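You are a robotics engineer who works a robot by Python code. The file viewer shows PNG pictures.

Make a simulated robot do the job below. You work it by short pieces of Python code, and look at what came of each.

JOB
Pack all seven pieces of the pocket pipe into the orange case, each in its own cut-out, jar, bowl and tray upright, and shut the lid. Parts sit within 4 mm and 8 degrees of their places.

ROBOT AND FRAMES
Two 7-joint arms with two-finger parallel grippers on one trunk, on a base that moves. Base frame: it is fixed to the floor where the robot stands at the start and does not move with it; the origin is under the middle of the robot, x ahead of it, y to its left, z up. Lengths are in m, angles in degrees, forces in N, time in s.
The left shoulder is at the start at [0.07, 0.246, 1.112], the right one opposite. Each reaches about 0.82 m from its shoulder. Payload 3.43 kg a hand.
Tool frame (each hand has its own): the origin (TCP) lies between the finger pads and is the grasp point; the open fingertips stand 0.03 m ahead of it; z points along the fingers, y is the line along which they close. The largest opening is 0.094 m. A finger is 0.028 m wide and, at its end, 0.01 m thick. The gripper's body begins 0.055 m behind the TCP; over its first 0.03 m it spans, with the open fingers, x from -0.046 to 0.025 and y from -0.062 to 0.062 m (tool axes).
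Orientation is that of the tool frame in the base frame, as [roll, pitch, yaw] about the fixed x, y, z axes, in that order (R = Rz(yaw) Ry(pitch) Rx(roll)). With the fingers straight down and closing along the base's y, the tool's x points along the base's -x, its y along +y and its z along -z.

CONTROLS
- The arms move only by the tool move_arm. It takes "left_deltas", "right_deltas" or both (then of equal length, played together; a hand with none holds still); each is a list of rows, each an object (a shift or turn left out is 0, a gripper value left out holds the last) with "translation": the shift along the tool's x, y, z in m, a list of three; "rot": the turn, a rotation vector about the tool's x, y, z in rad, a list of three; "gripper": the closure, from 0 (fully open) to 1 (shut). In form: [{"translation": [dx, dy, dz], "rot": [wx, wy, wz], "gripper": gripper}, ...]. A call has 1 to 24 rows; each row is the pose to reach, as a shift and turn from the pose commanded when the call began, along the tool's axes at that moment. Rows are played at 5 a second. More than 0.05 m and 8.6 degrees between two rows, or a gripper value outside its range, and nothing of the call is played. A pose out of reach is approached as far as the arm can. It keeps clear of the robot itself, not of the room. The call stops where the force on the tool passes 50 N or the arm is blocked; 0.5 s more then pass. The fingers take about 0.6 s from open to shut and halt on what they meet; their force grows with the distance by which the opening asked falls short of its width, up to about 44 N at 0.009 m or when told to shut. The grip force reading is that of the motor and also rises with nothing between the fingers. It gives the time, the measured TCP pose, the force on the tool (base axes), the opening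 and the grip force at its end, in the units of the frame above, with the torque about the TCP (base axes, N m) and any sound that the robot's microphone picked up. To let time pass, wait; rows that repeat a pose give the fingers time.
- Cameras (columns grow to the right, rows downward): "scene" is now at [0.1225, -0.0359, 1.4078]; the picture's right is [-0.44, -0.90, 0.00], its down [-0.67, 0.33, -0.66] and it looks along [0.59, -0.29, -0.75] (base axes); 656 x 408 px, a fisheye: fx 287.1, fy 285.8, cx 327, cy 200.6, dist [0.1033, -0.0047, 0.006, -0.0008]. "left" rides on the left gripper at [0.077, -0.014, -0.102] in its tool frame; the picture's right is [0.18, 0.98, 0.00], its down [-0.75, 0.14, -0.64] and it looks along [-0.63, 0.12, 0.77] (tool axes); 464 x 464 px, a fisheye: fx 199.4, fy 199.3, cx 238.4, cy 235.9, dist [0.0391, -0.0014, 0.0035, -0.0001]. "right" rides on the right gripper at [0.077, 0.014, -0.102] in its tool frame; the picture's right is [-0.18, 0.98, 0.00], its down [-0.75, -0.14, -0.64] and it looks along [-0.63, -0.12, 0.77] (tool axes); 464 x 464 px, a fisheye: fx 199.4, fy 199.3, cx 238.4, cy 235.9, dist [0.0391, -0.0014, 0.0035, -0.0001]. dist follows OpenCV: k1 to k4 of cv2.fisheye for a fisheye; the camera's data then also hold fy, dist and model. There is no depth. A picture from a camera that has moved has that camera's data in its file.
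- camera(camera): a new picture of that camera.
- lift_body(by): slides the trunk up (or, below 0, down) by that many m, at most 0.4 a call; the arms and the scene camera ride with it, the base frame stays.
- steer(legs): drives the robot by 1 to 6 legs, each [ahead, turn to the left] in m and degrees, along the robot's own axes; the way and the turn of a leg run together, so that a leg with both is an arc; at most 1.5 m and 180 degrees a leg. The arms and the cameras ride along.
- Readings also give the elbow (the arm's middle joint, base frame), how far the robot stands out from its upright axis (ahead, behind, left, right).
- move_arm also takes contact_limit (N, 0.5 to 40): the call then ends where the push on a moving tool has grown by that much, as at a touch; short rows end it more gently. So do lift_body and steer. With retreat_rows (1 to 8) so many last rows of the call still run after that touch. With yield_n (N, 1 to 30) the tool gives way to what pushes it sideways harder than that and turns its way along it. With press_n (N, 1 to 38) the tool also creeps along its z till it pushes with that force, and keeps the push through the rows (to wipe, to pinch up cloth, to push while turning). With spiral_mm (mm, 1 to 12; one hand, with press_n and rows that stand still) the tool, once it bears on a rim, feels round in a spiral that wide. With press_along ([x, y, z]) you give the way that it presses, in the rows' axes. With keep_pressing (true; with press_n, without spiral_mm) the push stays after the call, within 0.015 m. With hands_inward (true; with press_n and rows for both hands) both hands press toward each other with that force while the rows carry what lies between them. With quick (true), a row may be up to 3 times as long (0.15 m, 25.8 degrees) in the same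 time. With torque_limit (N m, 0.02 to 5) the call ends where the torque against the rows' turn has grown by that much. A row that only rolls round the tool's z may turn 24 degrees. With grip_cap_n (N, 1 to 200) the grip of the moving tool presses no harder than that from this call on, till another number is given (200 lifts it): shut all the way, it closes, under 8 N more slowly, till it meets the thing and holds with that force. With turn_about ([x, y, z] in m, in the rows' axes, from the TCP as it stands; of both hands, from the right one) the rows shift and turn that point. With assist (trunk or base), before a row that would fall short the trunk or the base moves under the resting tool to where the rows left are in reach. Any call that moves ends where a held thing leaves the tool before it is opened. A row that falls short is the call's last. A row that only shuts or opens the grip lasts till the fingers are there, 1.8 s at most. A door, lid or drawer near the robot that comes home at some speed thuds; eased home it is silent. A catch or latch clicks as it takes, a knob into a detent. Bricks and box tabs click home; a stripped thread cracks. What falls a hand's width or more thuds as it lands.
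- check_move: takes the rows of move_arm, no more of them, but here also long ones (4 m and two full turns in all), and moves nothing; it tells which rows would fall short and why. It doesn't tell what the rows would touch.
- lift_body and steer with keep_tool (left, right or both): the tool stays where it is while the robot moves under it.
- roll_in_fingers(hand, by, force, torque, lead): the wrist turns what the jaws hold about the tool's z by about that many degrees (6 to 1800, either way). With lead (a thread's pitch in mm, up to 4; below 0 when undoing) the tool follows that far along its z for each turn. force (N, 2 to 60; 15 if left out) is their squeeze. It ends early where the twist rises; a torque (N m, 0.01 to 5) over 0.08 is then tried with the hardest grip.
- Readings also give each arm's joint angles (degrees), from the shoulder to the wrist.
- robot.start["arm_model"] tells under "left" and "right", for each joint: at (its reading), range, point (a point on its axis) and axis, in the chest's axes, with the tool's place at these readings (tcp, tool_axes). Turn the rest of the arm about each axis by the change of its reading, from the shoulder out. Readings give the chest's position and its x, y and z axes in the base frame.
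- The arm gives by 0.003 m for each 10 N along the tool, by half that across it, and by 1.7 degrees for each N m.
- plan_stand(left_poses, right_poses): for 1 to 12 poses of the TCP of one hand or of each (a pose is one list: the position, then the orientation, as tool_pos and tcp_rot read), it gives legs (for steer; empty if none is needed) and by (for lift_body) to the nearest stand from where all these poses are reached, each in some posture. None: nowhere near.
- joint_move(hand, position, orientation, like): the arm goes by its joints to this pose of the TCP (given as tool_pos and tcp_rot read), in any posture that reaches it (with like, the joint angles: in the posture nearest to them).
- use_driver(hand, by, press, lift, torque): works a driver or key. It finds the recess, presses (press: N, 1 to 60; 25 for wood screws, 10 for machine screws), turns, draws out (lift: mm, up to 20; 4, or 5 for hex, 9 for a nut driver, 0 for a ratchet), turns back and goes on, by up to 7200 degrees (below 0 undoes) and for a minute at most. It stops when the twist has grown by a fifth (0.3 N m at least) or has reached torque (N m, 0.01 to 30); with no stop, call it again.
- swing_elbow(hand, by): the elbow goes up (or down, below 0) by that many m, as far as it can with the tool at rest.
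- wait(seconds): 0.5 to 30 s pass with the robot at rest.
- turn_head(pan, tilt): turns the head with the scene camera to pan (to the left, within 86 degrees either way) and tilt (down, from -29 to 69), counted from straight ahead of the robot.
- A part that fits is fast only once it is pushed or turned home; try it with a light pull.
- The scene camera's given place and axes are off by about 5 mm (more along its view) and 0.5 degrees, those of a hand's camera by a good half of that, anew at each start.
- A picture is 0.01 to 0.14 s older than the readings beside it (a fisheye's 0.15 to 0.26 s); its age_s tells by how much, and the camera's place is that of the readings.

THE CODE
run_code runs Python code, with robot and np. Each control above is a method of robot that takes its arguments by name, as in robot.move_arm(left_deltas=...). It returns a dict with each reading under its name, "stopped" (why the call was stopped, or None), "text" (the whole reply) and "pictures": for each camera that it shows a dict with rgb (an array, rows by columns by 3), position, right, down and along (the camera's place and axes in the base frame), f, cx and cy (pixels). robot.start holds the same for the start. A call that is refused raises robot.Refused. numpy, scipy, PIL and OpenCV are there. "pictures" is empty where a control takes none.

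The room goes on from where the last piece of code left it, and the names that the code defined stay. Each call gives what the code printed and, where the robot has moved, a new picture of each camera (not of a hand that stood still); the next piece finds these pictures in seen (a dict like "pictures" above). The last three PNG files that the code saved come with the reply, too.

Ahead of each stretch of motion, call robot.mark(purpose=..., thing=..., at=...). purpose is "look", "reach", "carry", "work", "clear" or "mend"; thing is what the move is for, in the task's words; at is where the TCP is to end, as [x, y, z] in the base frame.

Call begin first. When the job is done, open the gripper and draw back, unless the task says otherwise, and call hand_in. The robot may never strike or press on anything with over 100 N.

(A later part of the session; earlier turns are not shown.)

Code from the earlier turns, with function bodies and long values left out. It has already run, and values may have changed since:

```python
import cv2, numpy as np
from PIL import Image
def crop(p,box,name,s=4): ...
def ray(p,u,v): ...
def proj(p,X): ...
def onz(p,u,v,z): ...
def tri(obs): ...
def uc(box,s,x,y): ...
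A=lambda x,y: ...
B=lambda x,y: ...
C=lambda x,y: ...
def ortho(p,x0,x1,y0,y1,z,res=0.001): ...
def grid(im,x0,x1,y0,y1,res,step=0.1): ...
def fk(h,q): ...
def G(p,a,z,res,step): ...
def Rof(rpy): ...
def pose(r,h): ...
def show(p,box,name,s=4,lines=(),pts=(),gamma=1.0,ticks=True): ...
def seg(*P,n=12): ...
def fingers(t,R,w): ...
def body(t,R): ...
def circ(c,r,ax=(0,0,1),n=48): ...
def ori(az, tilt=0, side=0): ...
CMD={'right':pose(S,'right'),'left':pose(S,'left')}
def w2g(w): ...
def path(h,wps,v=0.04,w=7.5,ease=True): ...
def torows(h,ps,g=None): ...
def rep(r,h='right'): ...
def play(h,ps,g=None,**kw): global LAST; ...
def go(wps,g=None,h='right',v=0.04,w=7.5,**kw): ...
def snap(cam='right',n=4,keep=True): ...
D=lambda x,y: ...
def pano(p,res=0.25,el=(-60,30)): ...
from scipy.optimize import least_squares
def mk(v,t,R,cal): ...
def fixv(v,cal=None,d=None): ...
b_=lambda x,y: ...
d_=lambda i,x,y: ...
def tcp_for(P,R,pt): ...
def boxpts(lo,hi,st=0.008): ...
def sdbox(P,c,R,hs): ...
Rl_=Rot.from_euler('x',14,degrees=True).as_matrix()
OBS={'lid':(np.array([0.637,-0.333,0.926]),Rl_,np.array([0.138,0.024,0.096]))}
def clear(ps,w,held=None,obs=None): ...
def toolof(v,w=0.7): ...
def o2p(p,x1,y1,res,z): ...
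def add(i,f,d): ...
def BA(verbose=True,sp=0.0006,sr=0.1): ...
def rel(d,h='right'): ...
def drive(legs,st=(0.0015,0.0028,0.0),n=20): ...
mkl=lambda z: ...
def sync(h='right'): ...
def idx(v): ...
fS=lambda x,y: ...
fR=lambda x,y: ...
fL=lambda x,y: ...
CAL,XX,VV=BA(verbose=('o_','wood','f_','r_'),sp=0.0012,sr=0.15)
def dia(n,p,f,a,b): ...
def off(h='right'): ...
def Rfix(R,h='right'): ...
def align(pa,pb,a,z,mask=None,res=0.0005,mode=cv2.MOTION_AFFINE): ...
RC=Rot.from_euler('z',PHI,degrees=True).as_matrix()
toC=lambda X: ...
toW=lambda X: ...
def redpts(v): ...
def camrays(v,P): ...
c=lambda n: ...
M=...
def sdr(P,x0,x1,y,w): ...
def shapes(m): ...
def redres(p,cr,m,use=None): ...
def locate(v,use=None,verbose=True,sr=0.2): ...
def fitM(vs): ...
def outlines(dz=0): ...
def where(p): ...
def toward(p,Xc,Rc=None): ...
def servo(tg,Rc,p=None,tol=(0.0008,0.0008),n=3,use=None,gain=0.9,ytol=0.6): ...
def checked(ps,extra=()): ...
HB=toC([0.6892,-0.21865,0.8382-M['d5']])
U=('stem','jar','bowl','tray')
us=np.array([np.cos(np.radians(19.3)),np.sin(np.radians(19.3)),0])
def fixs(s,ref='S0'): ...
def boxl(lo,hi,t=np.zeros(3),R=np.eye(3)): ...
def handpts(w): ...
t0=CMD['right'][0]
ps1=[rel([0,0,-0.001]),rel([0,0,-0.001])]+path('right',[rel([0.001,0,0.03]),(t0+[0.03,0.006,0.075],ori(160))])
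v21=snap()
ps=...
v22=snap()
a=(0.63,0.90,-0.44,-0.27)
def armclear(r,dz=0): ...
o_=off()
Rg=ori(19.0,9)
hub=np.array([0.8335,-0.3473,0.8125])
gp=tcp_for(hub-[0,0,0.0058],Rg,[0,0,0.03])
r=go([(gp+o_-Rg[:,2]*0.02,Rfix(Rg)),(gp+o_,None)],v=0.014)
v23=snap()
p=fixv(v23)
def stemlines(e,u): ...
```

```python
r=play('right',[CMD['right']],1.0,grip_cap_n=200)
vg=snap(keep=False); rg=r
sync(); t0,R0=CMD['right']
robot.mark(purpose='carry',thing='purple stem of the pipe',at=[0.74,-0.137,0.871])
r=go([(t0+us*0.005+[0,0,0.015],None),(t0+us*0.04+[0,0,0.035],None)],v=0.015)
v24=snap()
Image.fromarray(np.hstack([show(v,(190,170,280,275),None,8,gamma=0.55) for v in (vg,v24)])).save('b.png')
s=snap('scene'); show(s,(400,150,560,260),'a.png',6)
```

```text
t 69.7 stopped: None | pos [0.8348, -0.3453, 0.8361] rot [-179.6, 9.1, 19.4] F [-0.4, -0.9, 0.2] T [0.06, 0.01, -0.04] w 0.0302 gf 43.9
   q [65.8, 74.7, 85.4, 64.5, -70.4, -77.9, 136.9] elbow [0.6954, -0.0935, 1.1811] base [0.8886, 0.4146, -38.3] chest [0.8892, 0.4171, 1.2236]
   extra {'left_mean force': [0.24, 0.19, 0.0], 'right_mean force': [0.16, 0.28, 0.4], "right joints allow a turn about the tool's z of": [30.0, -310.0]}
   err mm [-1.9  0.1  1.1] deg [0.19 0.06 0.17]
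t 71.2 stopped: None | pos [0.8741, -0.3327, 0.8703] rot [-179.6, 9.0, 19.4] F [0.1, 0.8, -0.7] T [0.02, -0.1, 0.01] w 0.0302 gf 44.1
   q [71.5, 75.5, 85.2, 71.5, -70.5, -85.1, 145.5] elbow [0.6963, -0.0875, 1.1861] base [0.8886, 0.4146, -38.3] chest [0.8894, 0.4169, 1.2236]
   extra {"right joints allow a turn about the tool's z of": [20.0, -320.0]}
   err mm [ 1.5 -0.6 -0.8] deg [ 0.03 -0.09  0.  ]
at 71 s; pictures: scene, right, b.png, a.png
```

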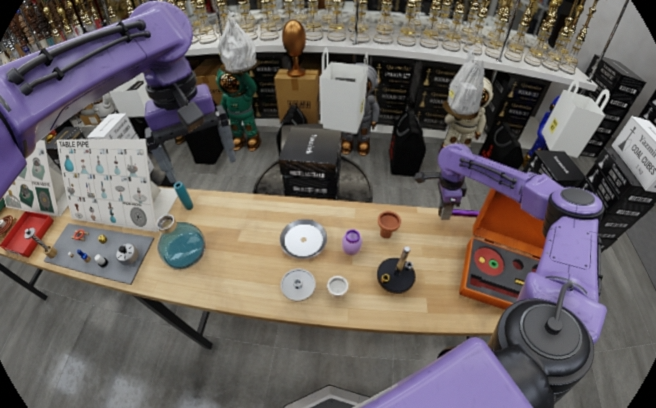

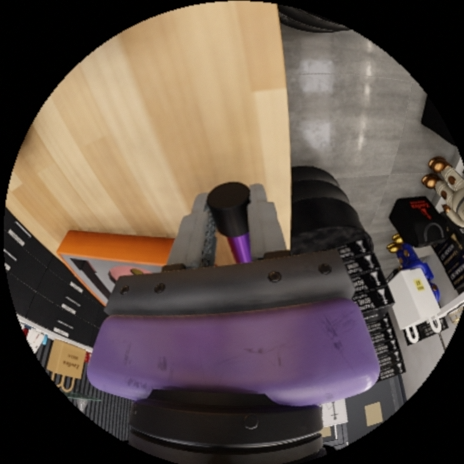

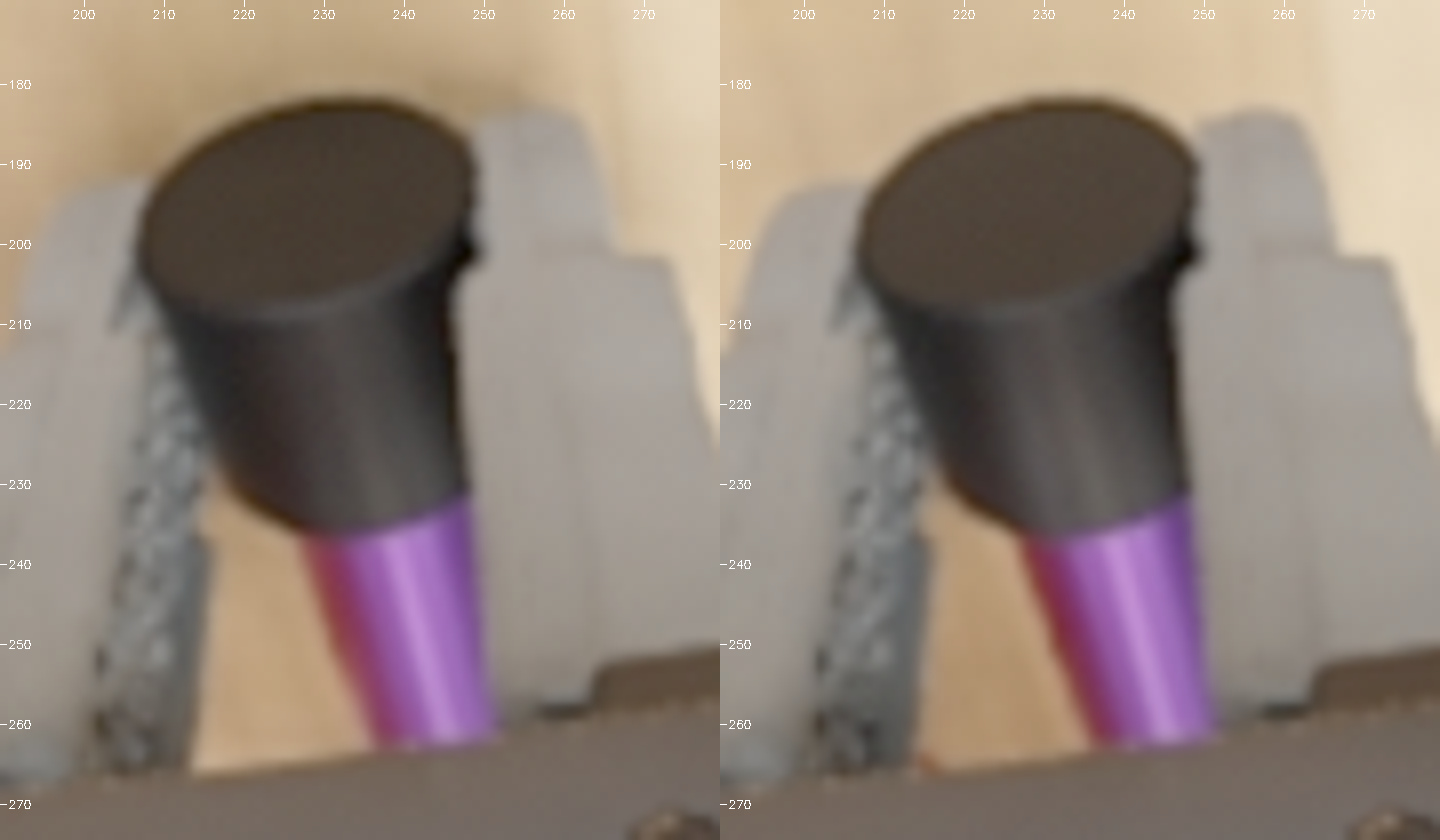

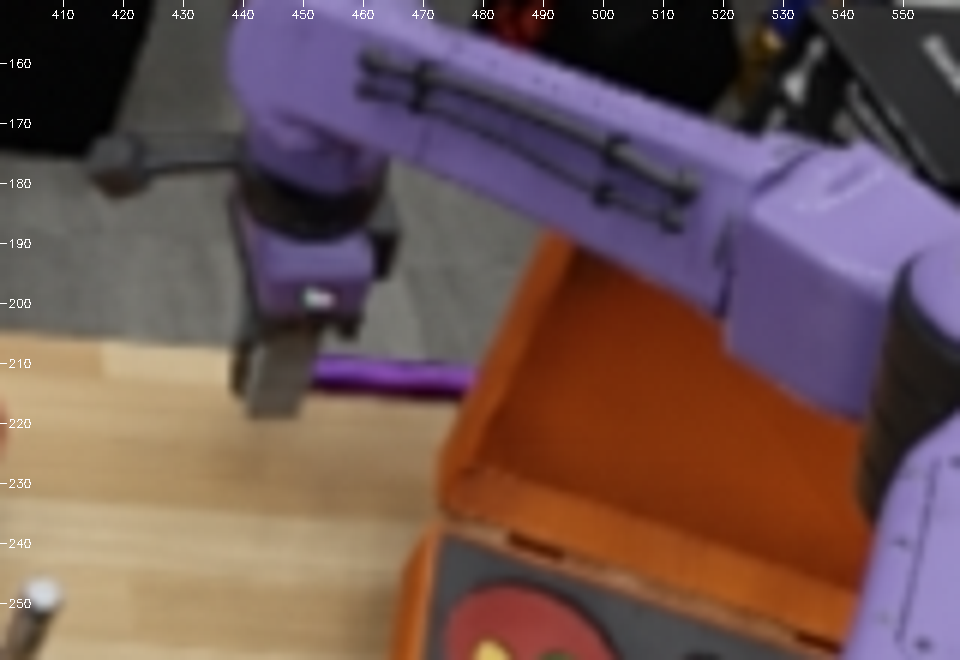

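```python
pt=mk(v24,np.zeros(3),np.eye(3),CAL)
ut=ori(0,9).T@[-1,0,0]
pp=np.array([uc((190,170),8,x-720,y) for x,y in [(857,243),(872,195),(905,155),(960,118),(1020,100),(1080,96),(1140,108),(1180,135),(1197,175),(1175,228),(1130,268),(1070,298),(1010,312),(950,313),(895,298)]])
pp2=np.array([uc((190,170),8,x-720,y) for x,y in [(940,485),(970,515),(1010,534),(1060,539),(1120,527),(1170,505)]])
def dcirc(P,c_,r_,u):
    C_=proj(pt,circ(c_,r_,u,720)); return np.array([np.linalg.norm(C_-q,axis=1).min() for q in P])
for rr in (0.0152,0.0155,0.0158):
    o=least_squares(lambda x:np.r_[dcirc(pp,x[:3],rr,ut),dcirc(pp2,x[:3]+ut*x[3],rr,ut),x[1]/0.001,(x[2]-0.0215)/0.001],[0.014,0,0.0215,0.029],x_scale=0.001,diff_step=1e-2); print(rr,o.x*1e3,o.cost)
    if rr==0.0155: et=o.x[:3].copy()
show(pt,(190,170,280,275),'b.png',8,stemlines(et,ut),gamma=0.55)
held=np.vstack([circ(et+ut*s,0.0155,ut,12) for s in np.linspace(0,0.2,21)])
Rc=ori(0,9); tg=np.array([M['a1']-0.0016,M['ys'],0])-Rc@et; print(tg)
sync()
ps=path('right',[([0.968,-0.305,0.93],ori(22,9)),([0.975,-0.215,0.945],ori(25,9)),([0.88,-0.18,0.94],ori(14,9)),([0.78,-0.145,0.925],ori(3,9)),(toW(tg+[0,0,0.04]),RC@Rc)],v=0.03)
clear(ps,0.03,held); checked(ps,[(toW(tg+[0,0,0.008]),RC@Rc)])
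```

```text
0.0152 [13.9645 -0.0625 20.3425 29.7985] 3.8435936898439356
0.0155 [13.7535 -0.1112 20.7945 29.5923] 1.6210001560530152
0.0158 [13.5092 -0.1918 21.3265 29.4782] 0.6935277079699296
[0.1126 0.0511 0.0227]
lid [18, 21, 22, 18, 16, 20, 25, 31, 24, 40, 58, 77, 96, 112, 116, 118, 117]
post [178, 173, 166, 158, 145, 117, 88, 72, 59, 51, 54, 66, 67, 64, 72, 83, 91]
stand [160, 166, 163, 157, 146, 121, 96, 83, 76, 70, 65, 67, 76, 93, 112, 131, 128]
clay [91, 77, 59, 48, 42, 36, 39, 39, 43, 64, 92, 117, 140, 146, 155, 161, 164]
case [73, 86, 95, 99, 96, 82, 72, 70, 63, 61, 59, 57, 53, 49, 43, 29, 19]
17 every row is in reach
at 71 s; pictures: scene, b.png
```

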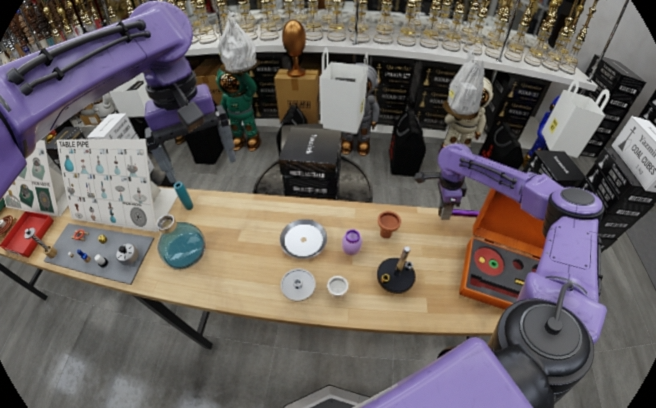

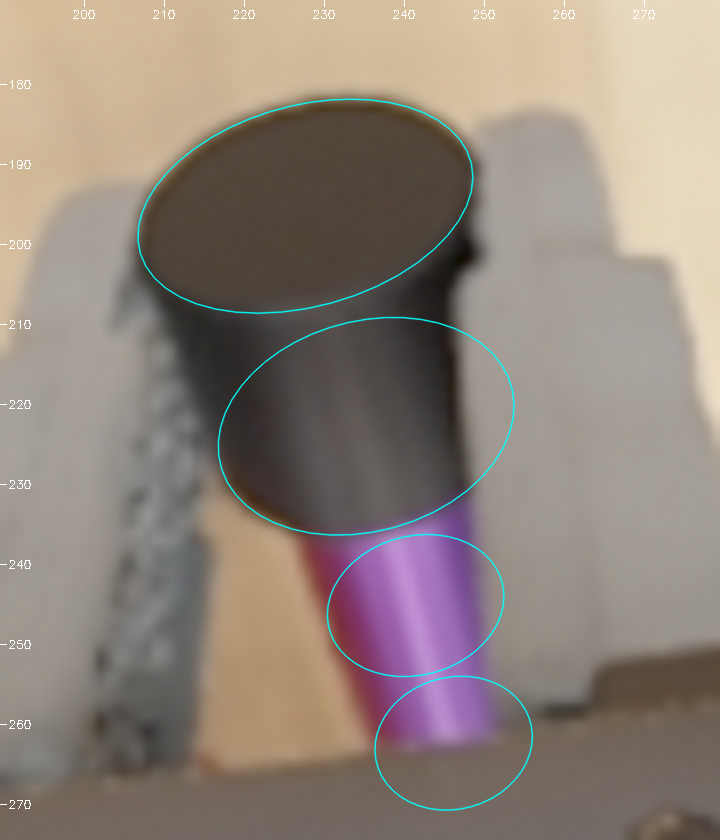

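```python
ps=path('right',[([0.972,-0.312,0.93],ori(23,9)),([0.978,-0.215,0.945],ori(25,9)),([0.88,-0.18,0.94],ori(14,9)),([0.78,-0.145,0.925],ori(3,9)),(toW(tg+[0,0,0.055]),RC@Rc),(toW(tg+[0,0,0.038]),RC@Rc)],v=0.03)
clear(ps,0.03,held,{'lid':OBS['lid']})
r=play('right',ps)
v25=snap(); p=locate(v25,U); where(p); t,R=p['tool']
show(p,(60,130,330,300),'a.png',5,outlines(),gamma=0.7)
s25=snap('scene'); show(fixs(s25,'S1'),(440,220,580,330),'b.png',8,outlines()[:3]+stemlines(t+R@et,R@ut))
```

```text
lid [18, 24, 28, 28, 25, 23, 26, 33, 29, 32, 49, 66, 85, 103, 113, 119, 120, 116]
t 75.6 stopped: None | pos [0.7433, -0.1353, 0.8984] rot [179.7, 9.0, 0.5] F [-0.9, -0.5, -1.3] T [0.04, -0.11, 0.03] w 0.0302 gf 44.1
   q [157.6, 40.2, -46.7, 124.9, -56.5, -21.8, 149.0] elbow [0.7391, -0.04, 1.4058] base [0.8886, 0.4146, -38.3] chest [0.8894, 0.4166, 1.2234]
   extra {"right joints allow a turn about the tool's z of": [130.0, -330.0]}
   err mm [ 1.5  1.9 -0.5] deg [-0.3  -0.   -0.32]
locate: n 396 / 437 rms mm 0.41 d mm [-1.8  1.  -1.4] deg [ 0.14 -0.06  0.02] sd [0.31 0.28 0.49]
  tool in case mm [112.4  53.5  58.3] [179.82   8.98  -0.33]
at 76 s; pictures: scene, right, a.png, b.png
```

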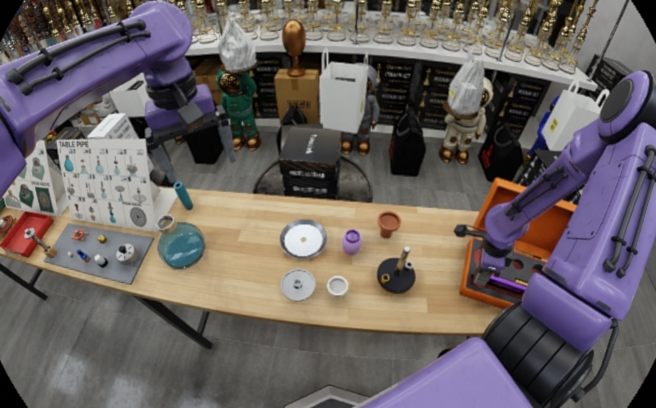

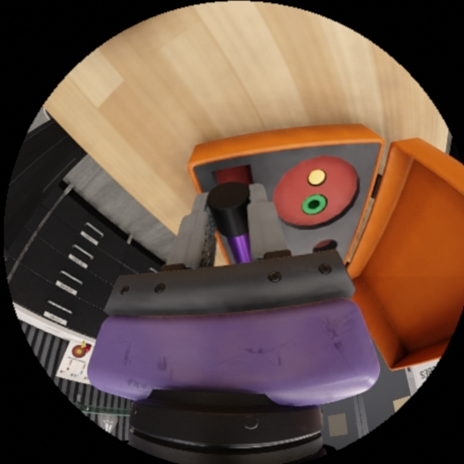

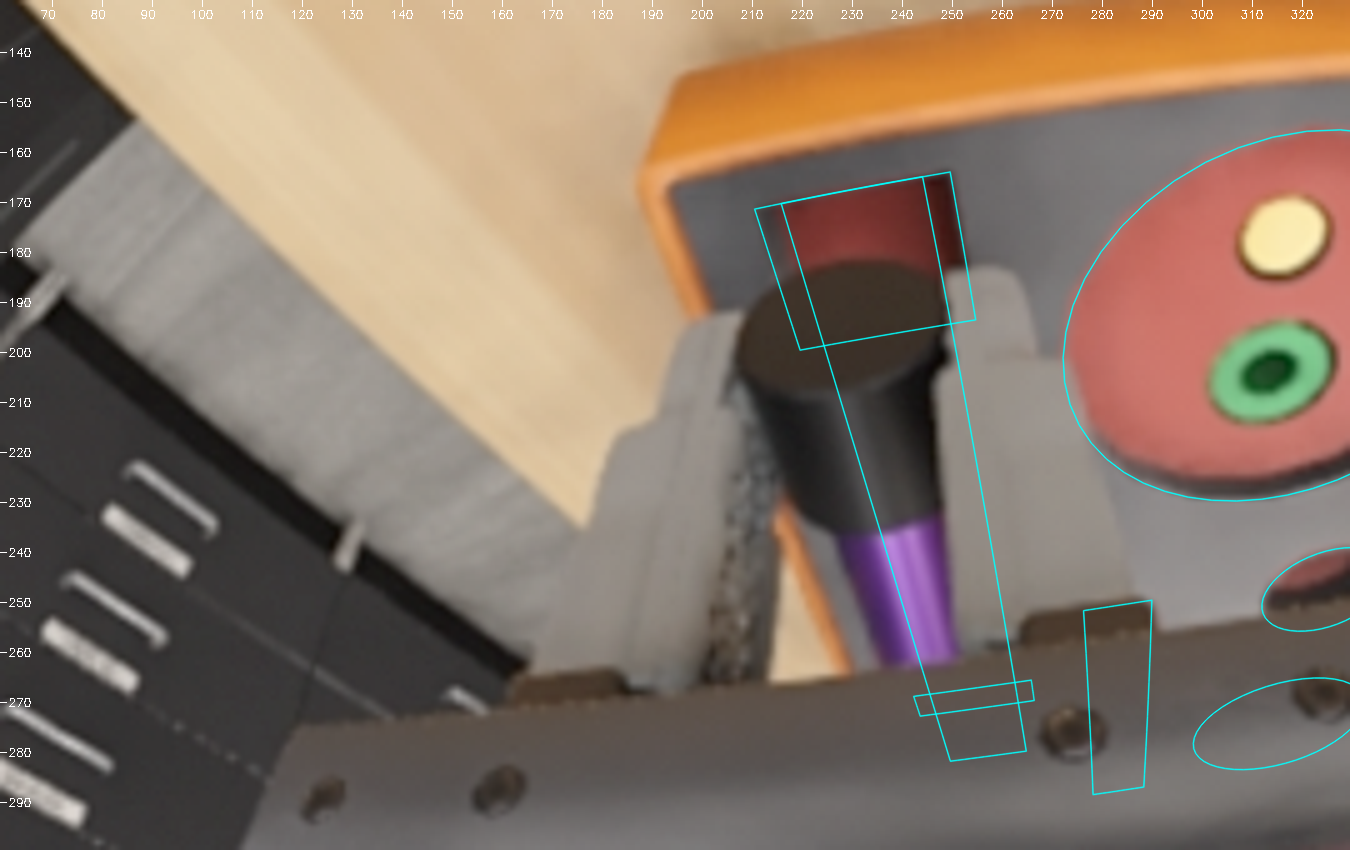

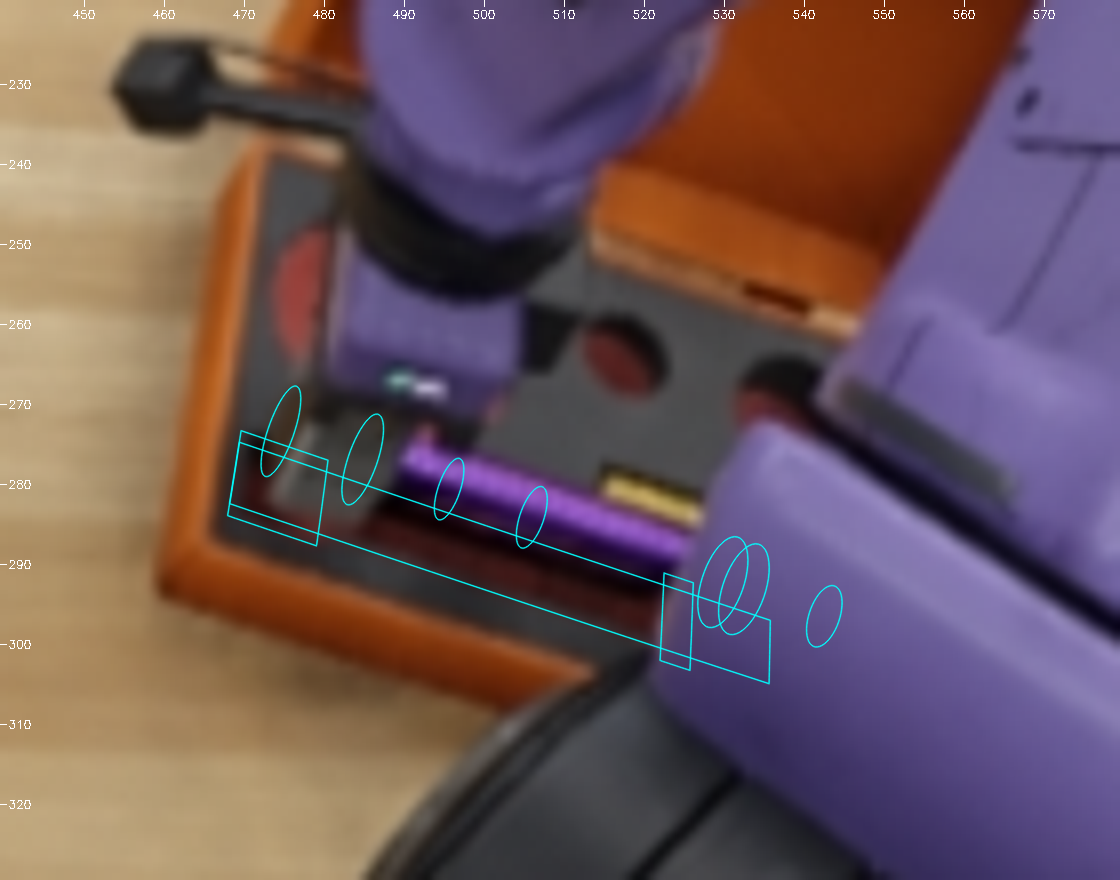

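```python
r=go([toward(p,tg+[0,0,0.028],Rc),toward(p,tg+[0,0,0.0195],Rc)],v=0.009)
ok,p=servo(tg+[0,0,0.0185],Rc,None,tol=(0.0007,0.0013),n=2,use=U,ytol=0.8)
t,R=p['tool']; show(p,(160,130,380,290),'a.png',6,outlines()+[circ(toW(HB),0.015)],gamma=0.6)
if ok:
    r=go([rel([0,0,tg[2]+0.0092-toC(p['tool'][0])[2]])],v=0.003,contact_limit=2.5)
    p=locate(snap(),U); X=where(p)
    show(p,(160,130,380,290),'b.png',6,outlines()+[circ(toW(HB),0.015)],gamma=0.6)
```

```text
t 76.8 stopped: None | pos [0.7444, -0.1375, 0.8821] rot [-179.8, 9.0, 1.0] F [0.3, -0.8, -1.4] T [0.0, -0.13, -0.01] w 0.0302 gf 43.6
   q [151.1, 40.1, -43.9, 122.5, -52.0, -18.2, 144.1] elbow [0.7578, -0.0495, 1.3942] base [0.8886, 0.4146, -38.3] chest [0.8891, 0.4169, 1.2232]
   extra {"right joints allow a turn about the tool's z of": [130.0, -330.0]}
   err mm [ 2.4  2.1 -0.7] deg [ 0.02 -0.02 -0.21]
locate: n 288 / 326 rms mm 0.30 d mm [-1.6  0.6 -1.1] deg [ 0.1   0.04 -0.01] sd [0.43 0.33 0.61]
  tool in case mm [113.5  50.4  42.7] [-179.73    9.06    0.14]
t 77.5 stopped: None | pos [0.7423, -0.1378, 0.8804] rot [-179.8, 9.0, 1.0] F [0.1, 0.4, -1.5] T [0.01, -0.15, -0.01] w 0.0302 gf 44.1
   q [150.6, 40.2, -43.9, 122.5, -52.3, -17.6, 144.2] elbow [0.7584, -0.0519, 1.3928] base [0.8886, 0.4146, -38.3] chest [0.8892, 0.4168, 1.2232]
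   extra {"right joints allow a turn about the tool's z of": [130.0, -330.0]}
   err mm [ 1.1  1.2 -1. ] deg [ 0.02 -0.02 -0.21]
locate: n 290 / 327 rms mm 0.30 d mm [-0.1  1.1 -1.2] deg [ 0.09  0.04 -0.  ] sd [0.43 0.32 0.61]
  tool in case mm [112.9  51.2  41.3] [-179.72    9.03    0.14]
t 78.8 stopped: None | pos [0.7423, -0.1376, 0.8709] rot [-179.8, 9.0, 1.0] F [-0.4, 0.0, 0.1] T [-0.05, -0.1, 0.01] w 0.0302 gf 43.5
   q [147.9, 40.7, -42.8, 121.5, -52.8, -16.0, 144.4] elbow [0.7636, -0.0587, 1.3833] base [0.8886, 0.4146, -38.3] chest [0.8893, 0.417, 1.2233]
   extra {"right joints allow a turn about the tool's z of": [130.0, -340.0]}
   err mm [ 1.1  1.4 -1.1] deg [ 0.02 -0.02 -0.21]
locate: n 302 / 339 rms mm 0.30 d mm [-1.6  1.6 -0.7] deg [ 0.09  0.04 -0.01] sd [0.44 0.31 0.58]
  tool in case mm [111.6  51.6  32.2] [-179.74    9.05    0.14]
at 79 s; pictures: scene, right, a.png, b.png
```

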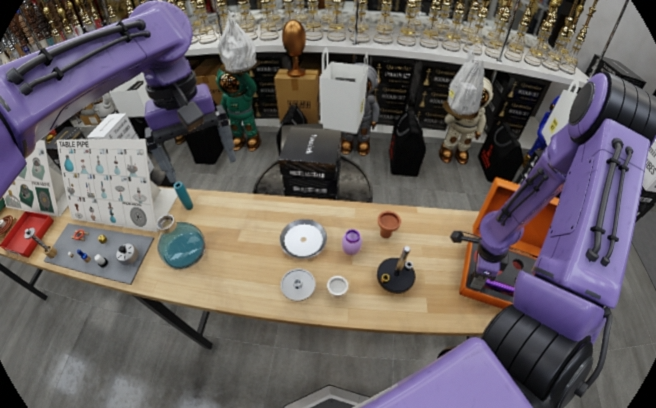

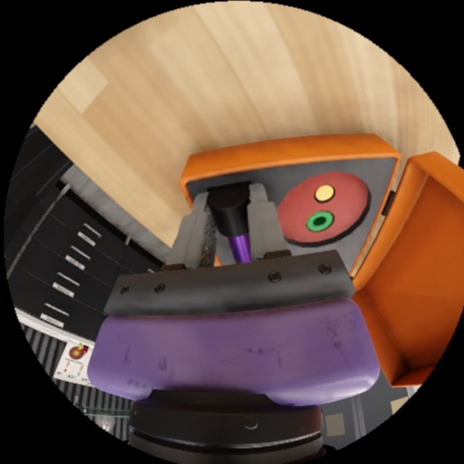

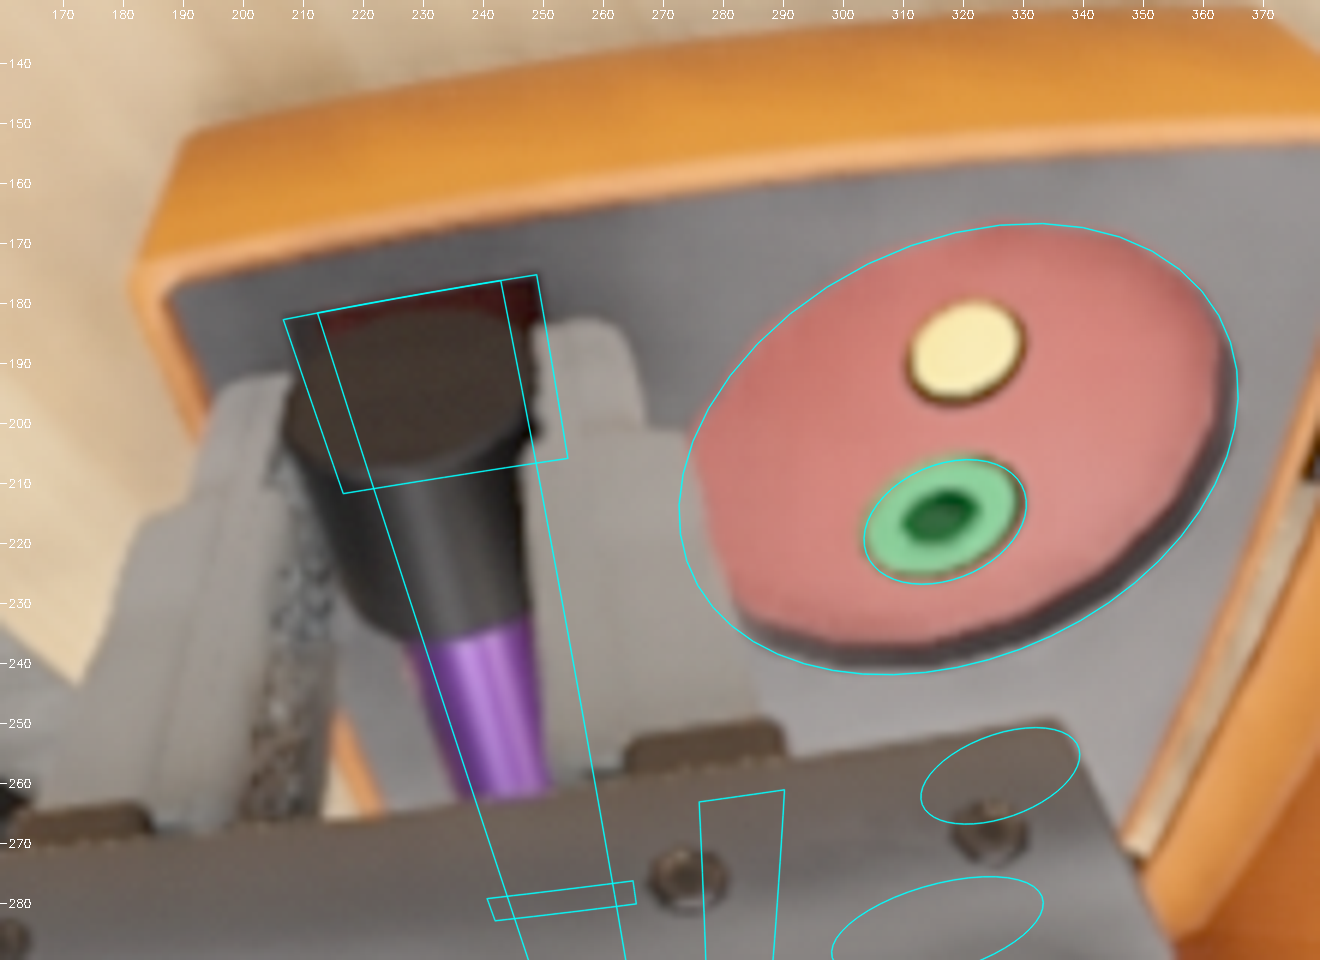

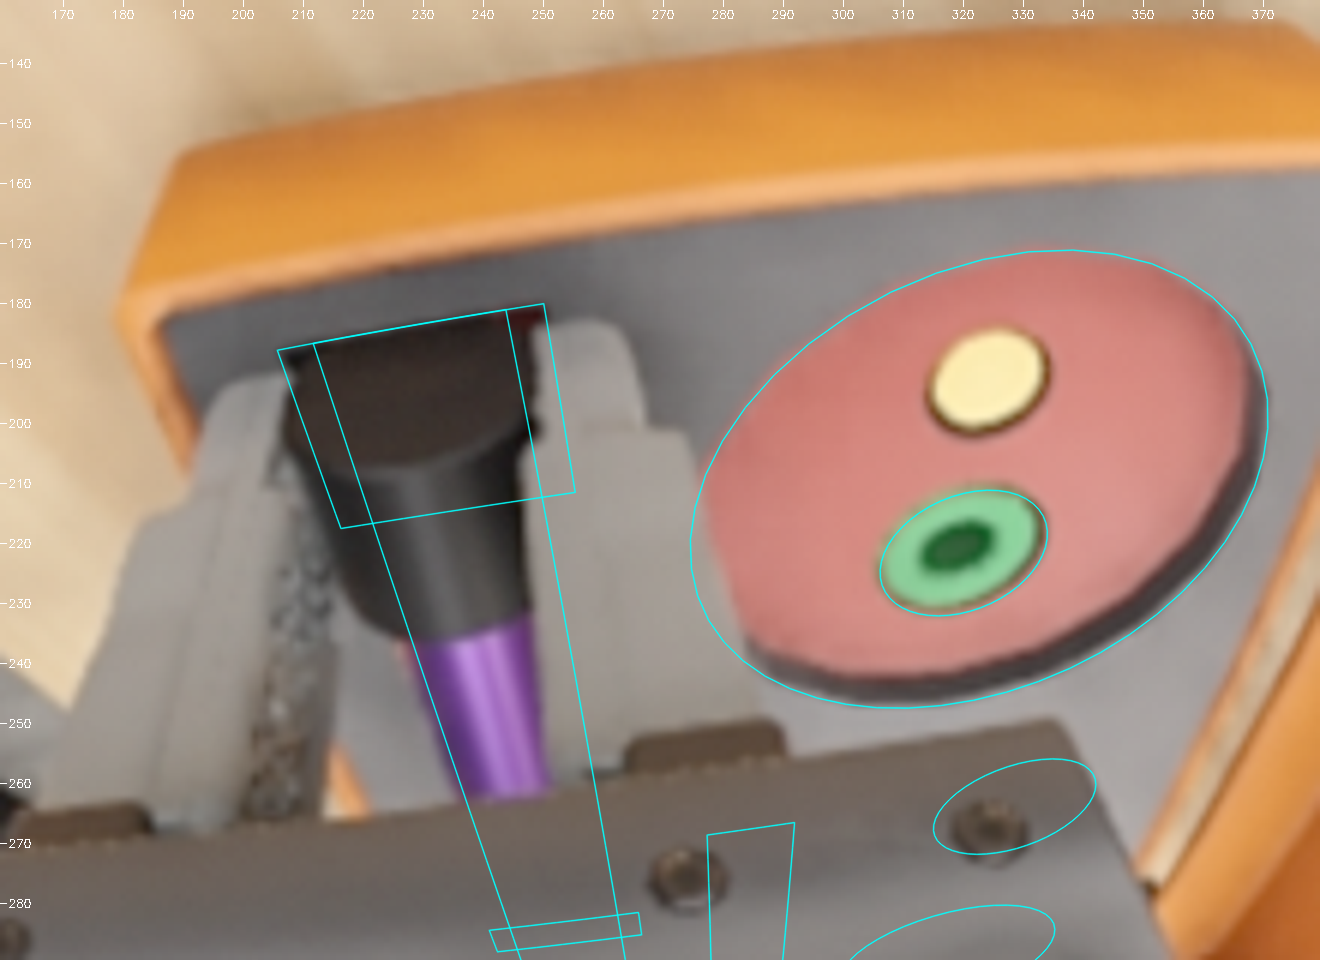

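```python
t0=CMD['right'][0]
ps1=[rel([0.001,0,0]),rel([0.001,0,0.0003]),rel([0.001,0,0.0008])]+path('right',[rel([0.002,0,0.035]),(np.array([0.76,-0.135,1.0]),ori(40,3))],w=8.2)
robot.mark(purpose='clear',thing='purple stem of the pipe',at=ps1[-1][0].tolist())
r=play('right',ps1,[None]+[w2g(0.041)]*(len(ps1)-1))
v26=snap(); p=locate(v26,('jar','bowl','tray')); 
e_=toW([M['a1']-0.0016,M['ys'],0.0155-M['d1']])
show(p,(120,110,330,290),'a.png',6,gamma=0.7)
show(p,(120,110,330,290),'b.png',6,outlines()[:3]+stemlines(e_,-RC[:,0]),gamma=0.7)
```

```text
t 81.5 stopped: None | pos [0.7617, -0.1323, 1.0002] rot [180.0, 3.3, 39.5] F [0.2, -0.6, 0.2] T [0.0, 0.03, 0.0] w 0.0408 gf 0.2
   q [169.6, 20.2, -53.4, 132.4, -7.3, -27.2, 65.8] elbow [0.7642, 0.0438, 1.4785] base [0.8886, 0.4146, -38.3] chest [0.8892, 0.4171, 1.2234]
   extra {"right joints allow a turn about the tool's z of": [160.0, -230.0]}
   err mm [1.7 2.7 0.2] deg [-0.19  0.23 -0.5 ]
locate: n 255 / 392 rms mm 0.48 d mm [-4.1  0.4 -0.8] deg [ 0.06 -0.05 -0.19] sd [0.49 0.58 0.86]
at 81 s; pictures: scene, right, a.png, b.png
```

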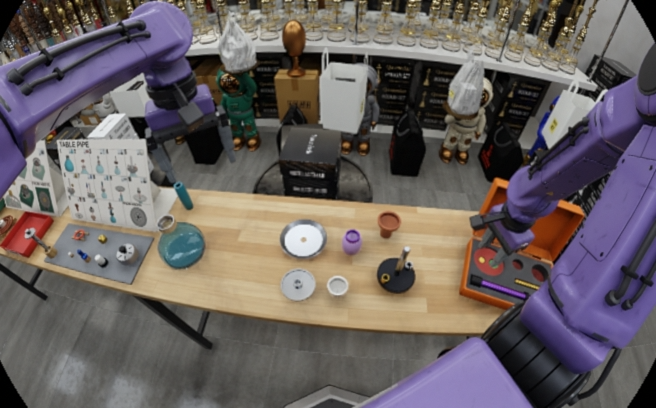

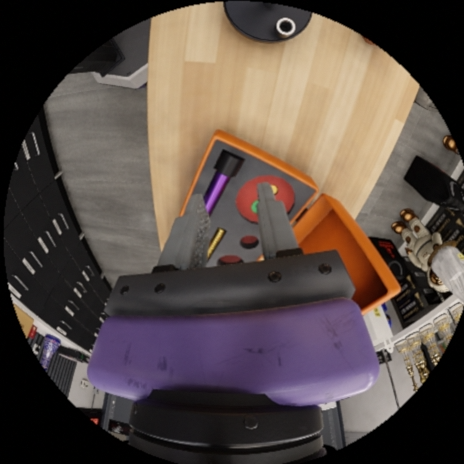

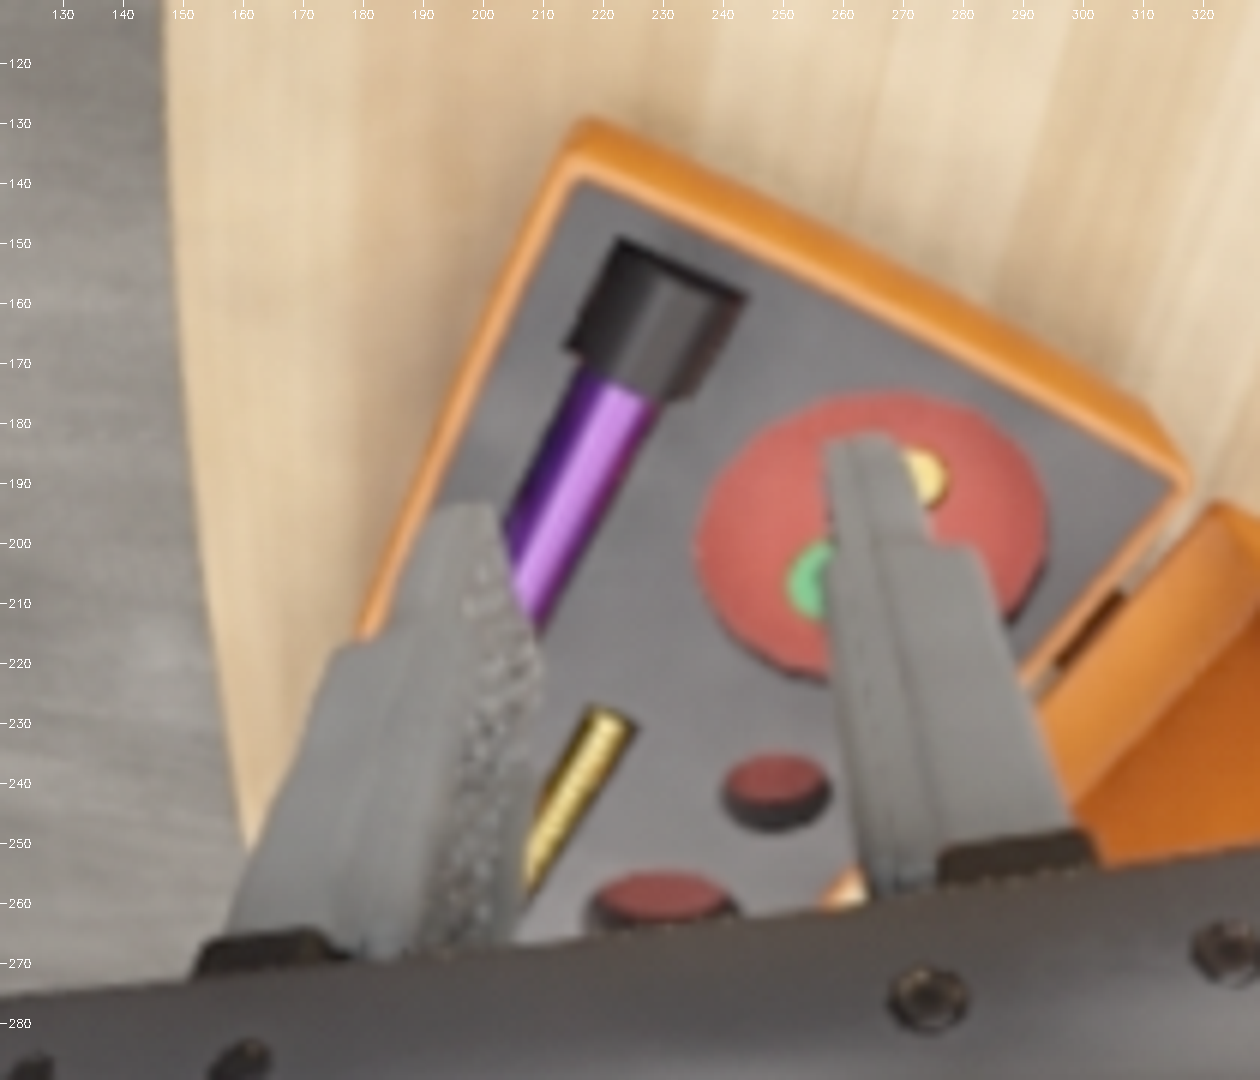

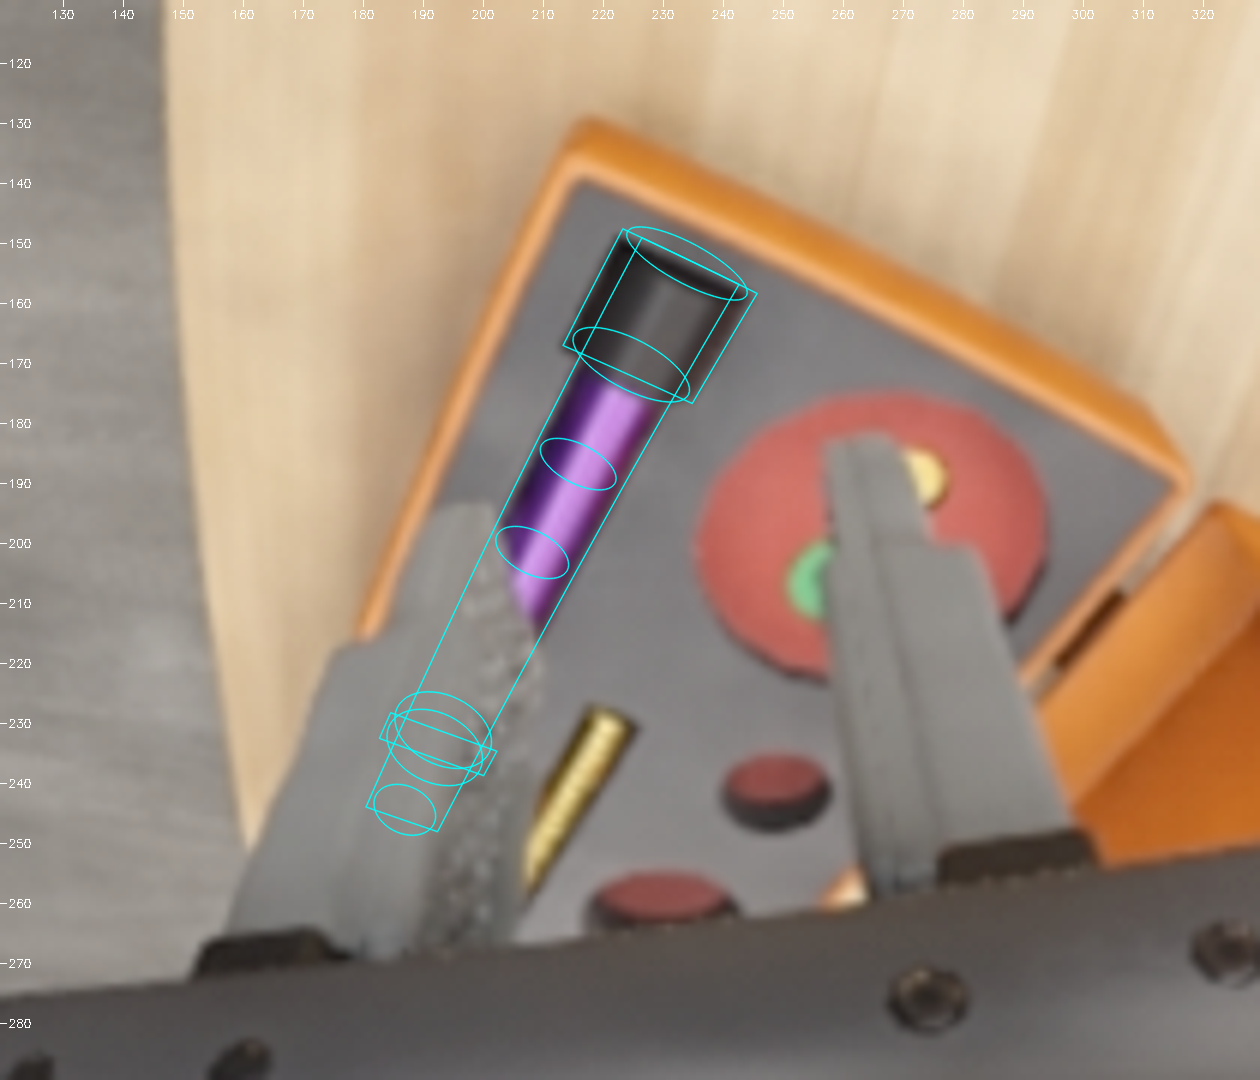

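```python
OBS['white']=(np.array([1.0716,0.0226,0.821]),np.eye(3),np.array([0.027,0.027,0.024]))
OBS['jar']=(np.array([1.0926,-0.1229,0.831]),np.eye(3),np.array([0.029,0.029,0.034]))
sync(); K=np.array([1.177,0.046,0.0])
ps=path('right',[([0.86,-0.115,1.025],ori(72)),([0.99,-0.06,1.025],ori(112)),([1.15,0.03,0.95],ori(155)),(K+[0,0,0.885],ori(160))],w=8.0); clear(ps,0.04)
if checked(ps,[(K+[0,0,0.836],ori(160))]):
    robot.mark(purpose='reach',thing='tray',at=[K[0],K[1],0.836])
    r=play('right',ps)
    v27=snap(); p=fixv(v27)
    a=(1.115,1.24,-0.015,0.11)
    Image.fromarray(np.hstack([grid(ortho(p,*a,z,0.0002),*a,0.0002,0.02) for z in (0.803,0.818)])).save('a.png')
    show(v27,(180,120,300,230),'b.png',8)
```

```text
lid [150, 160, 170, 184, 196, 211, 231, 249, 269, 292, 321, 355, 390, 417, 441, 458, 469, 473]
post [141, 120, 97, 75, 55, 40, 37, 38, 37, 38, 51, 76, 106, 137, 157, 173, 187, 193]
stand [156, 150, 148, 147, 147, 147, 147, 147, 147, 147, 144, 137, 133, 137, 145, 154, 160, 163]
clay [212, 198, 187, 177, 164, 154, 151, 155, 160, 161, 166, 169, 175, 187, 202, 214, 219, 216]
case [130, 139, 147, 156, 164, 176, 190, 207, 225, 245, 268, 293, 319, 344, 368, 385, 382, 380]
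white [305, 289, 271, 253, 234, 214, 196, 180, 166, 156, 147, 137, 124, 107, 88, 73, 57, 55]
jar [282, 264, 246, 228, 210, 192, 176, 160, 147, 139, 136, 126, 116, 111, 108, 110, 112, 114]
18 every row is in reach
t 85.6 stopped: None | pos [1.1767, 0.0468, 0.8859] rot [179.8, 0.1, 160.2] F [0.0, -0.1, -0.6] T [0.04, 0.02, 0.01] w 0.0408 gf 0.1
   q [125.9, -7.0, 16.9, 103.4, -15.9, -28.4, 25.4] elbow [1.0131, 0.0617, 1.3679] base [0.8886, 0.4146, -38.3] chest [0.8891, 0.4172, 1.2235]
   extra {"right joints allow a turn about the tool's z of": [80.0, -240.0]}
   err mm [-0.3  0.8  0.9] deg [ 0.15 -0.16  0.2 ]
at 86 s; pictures: scene, right, a.png, b.png
```

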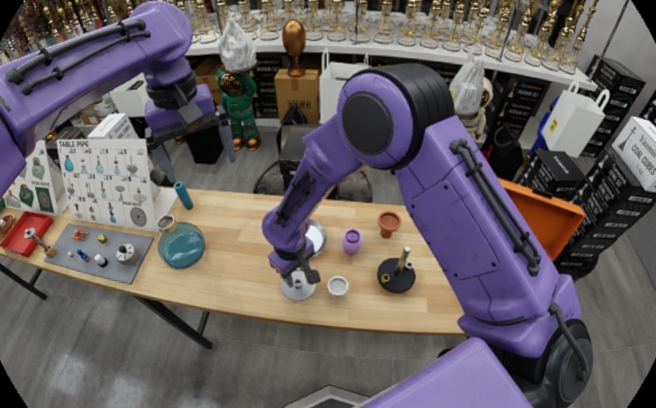

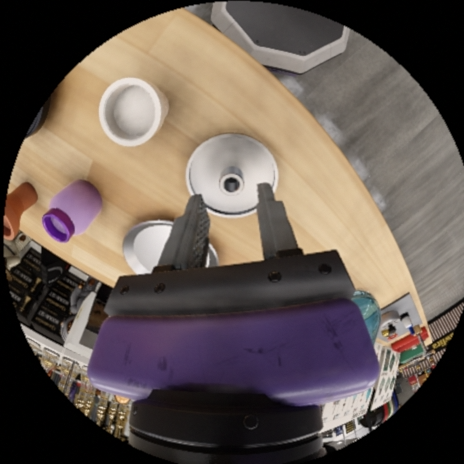

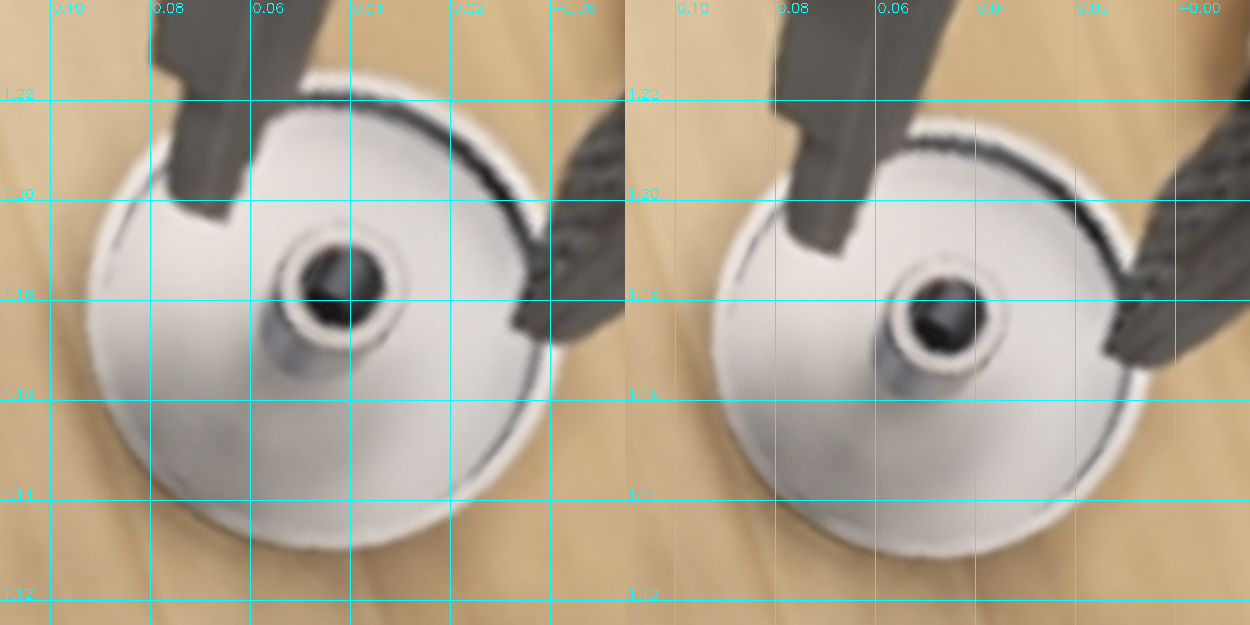

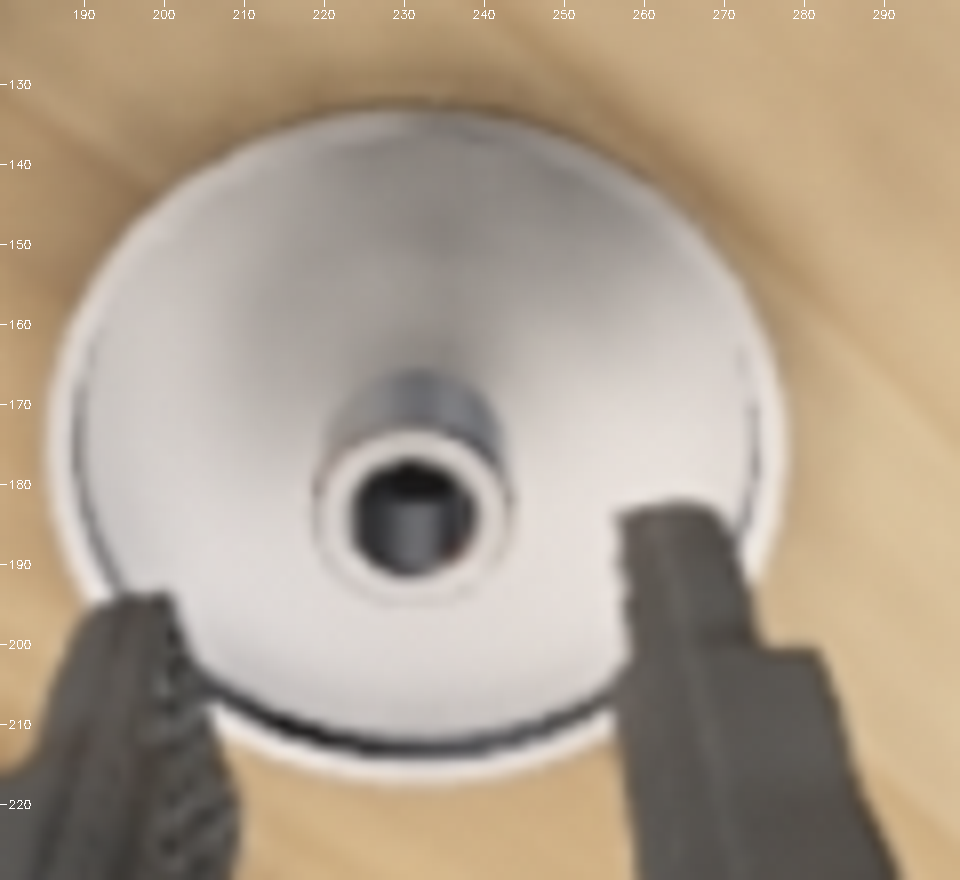

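```python
o_=off()
r=go([(np.array([1.1765,0.0457,0.86])+o_,None),(np.array([1.1765,0.0457,0.8358])+o_,None)],v=0.016)
v28=snap(); p=fixv(v28)
Image.fromarray(np.hstack([grid(ortho(p,*a,z,0.0002),*a,0.0002,0.02) for z in (0.807,0.819)])).save('a.png')
print(align(fixv(v27),p,(1.0,1.3,-0.08,0.15),0.797),toolof(v28)[0])
pt=mk(v28,np.zeros(3),np.eye(3),CAL)
show(pt,(160,125,305,255),'b.png',7,[circ([0,0,0.0168],0.012),circ([0,0,0.029],0.046)])
```

```text
t 86.9 stopped: None | pos [1.176, 0.0461, 0.8351] rot [179.8, 0.1, 160.2] F [0.4, -0.8, 0.5] T [-0.02, 0.03, -0.05] w 0.0408 gf 0.0
   q [117.6, -9.5, 14.2, 98.5, -17.5, -23.7, 24.4] elbow [1.0335, 0.0624, 1.3286] base [0.8886, 0.4146, -38.3] chest [0.8896, 0.4171, 1.2234]
   extra {"right joints allow a turn about the tool's z of": [80.0, -240.0]}
   err mm [-0.8  1.2  0.2] deg [ 0.15 -0.16  0.2 ]
(array([ 2.9462,  1.4533, -0.1513,  1.0028]), np.float32(-0.94720143)) [1.1763 0.0462 0.8351]
at 87 s; pictures: scene, right, a.png, b.png
```

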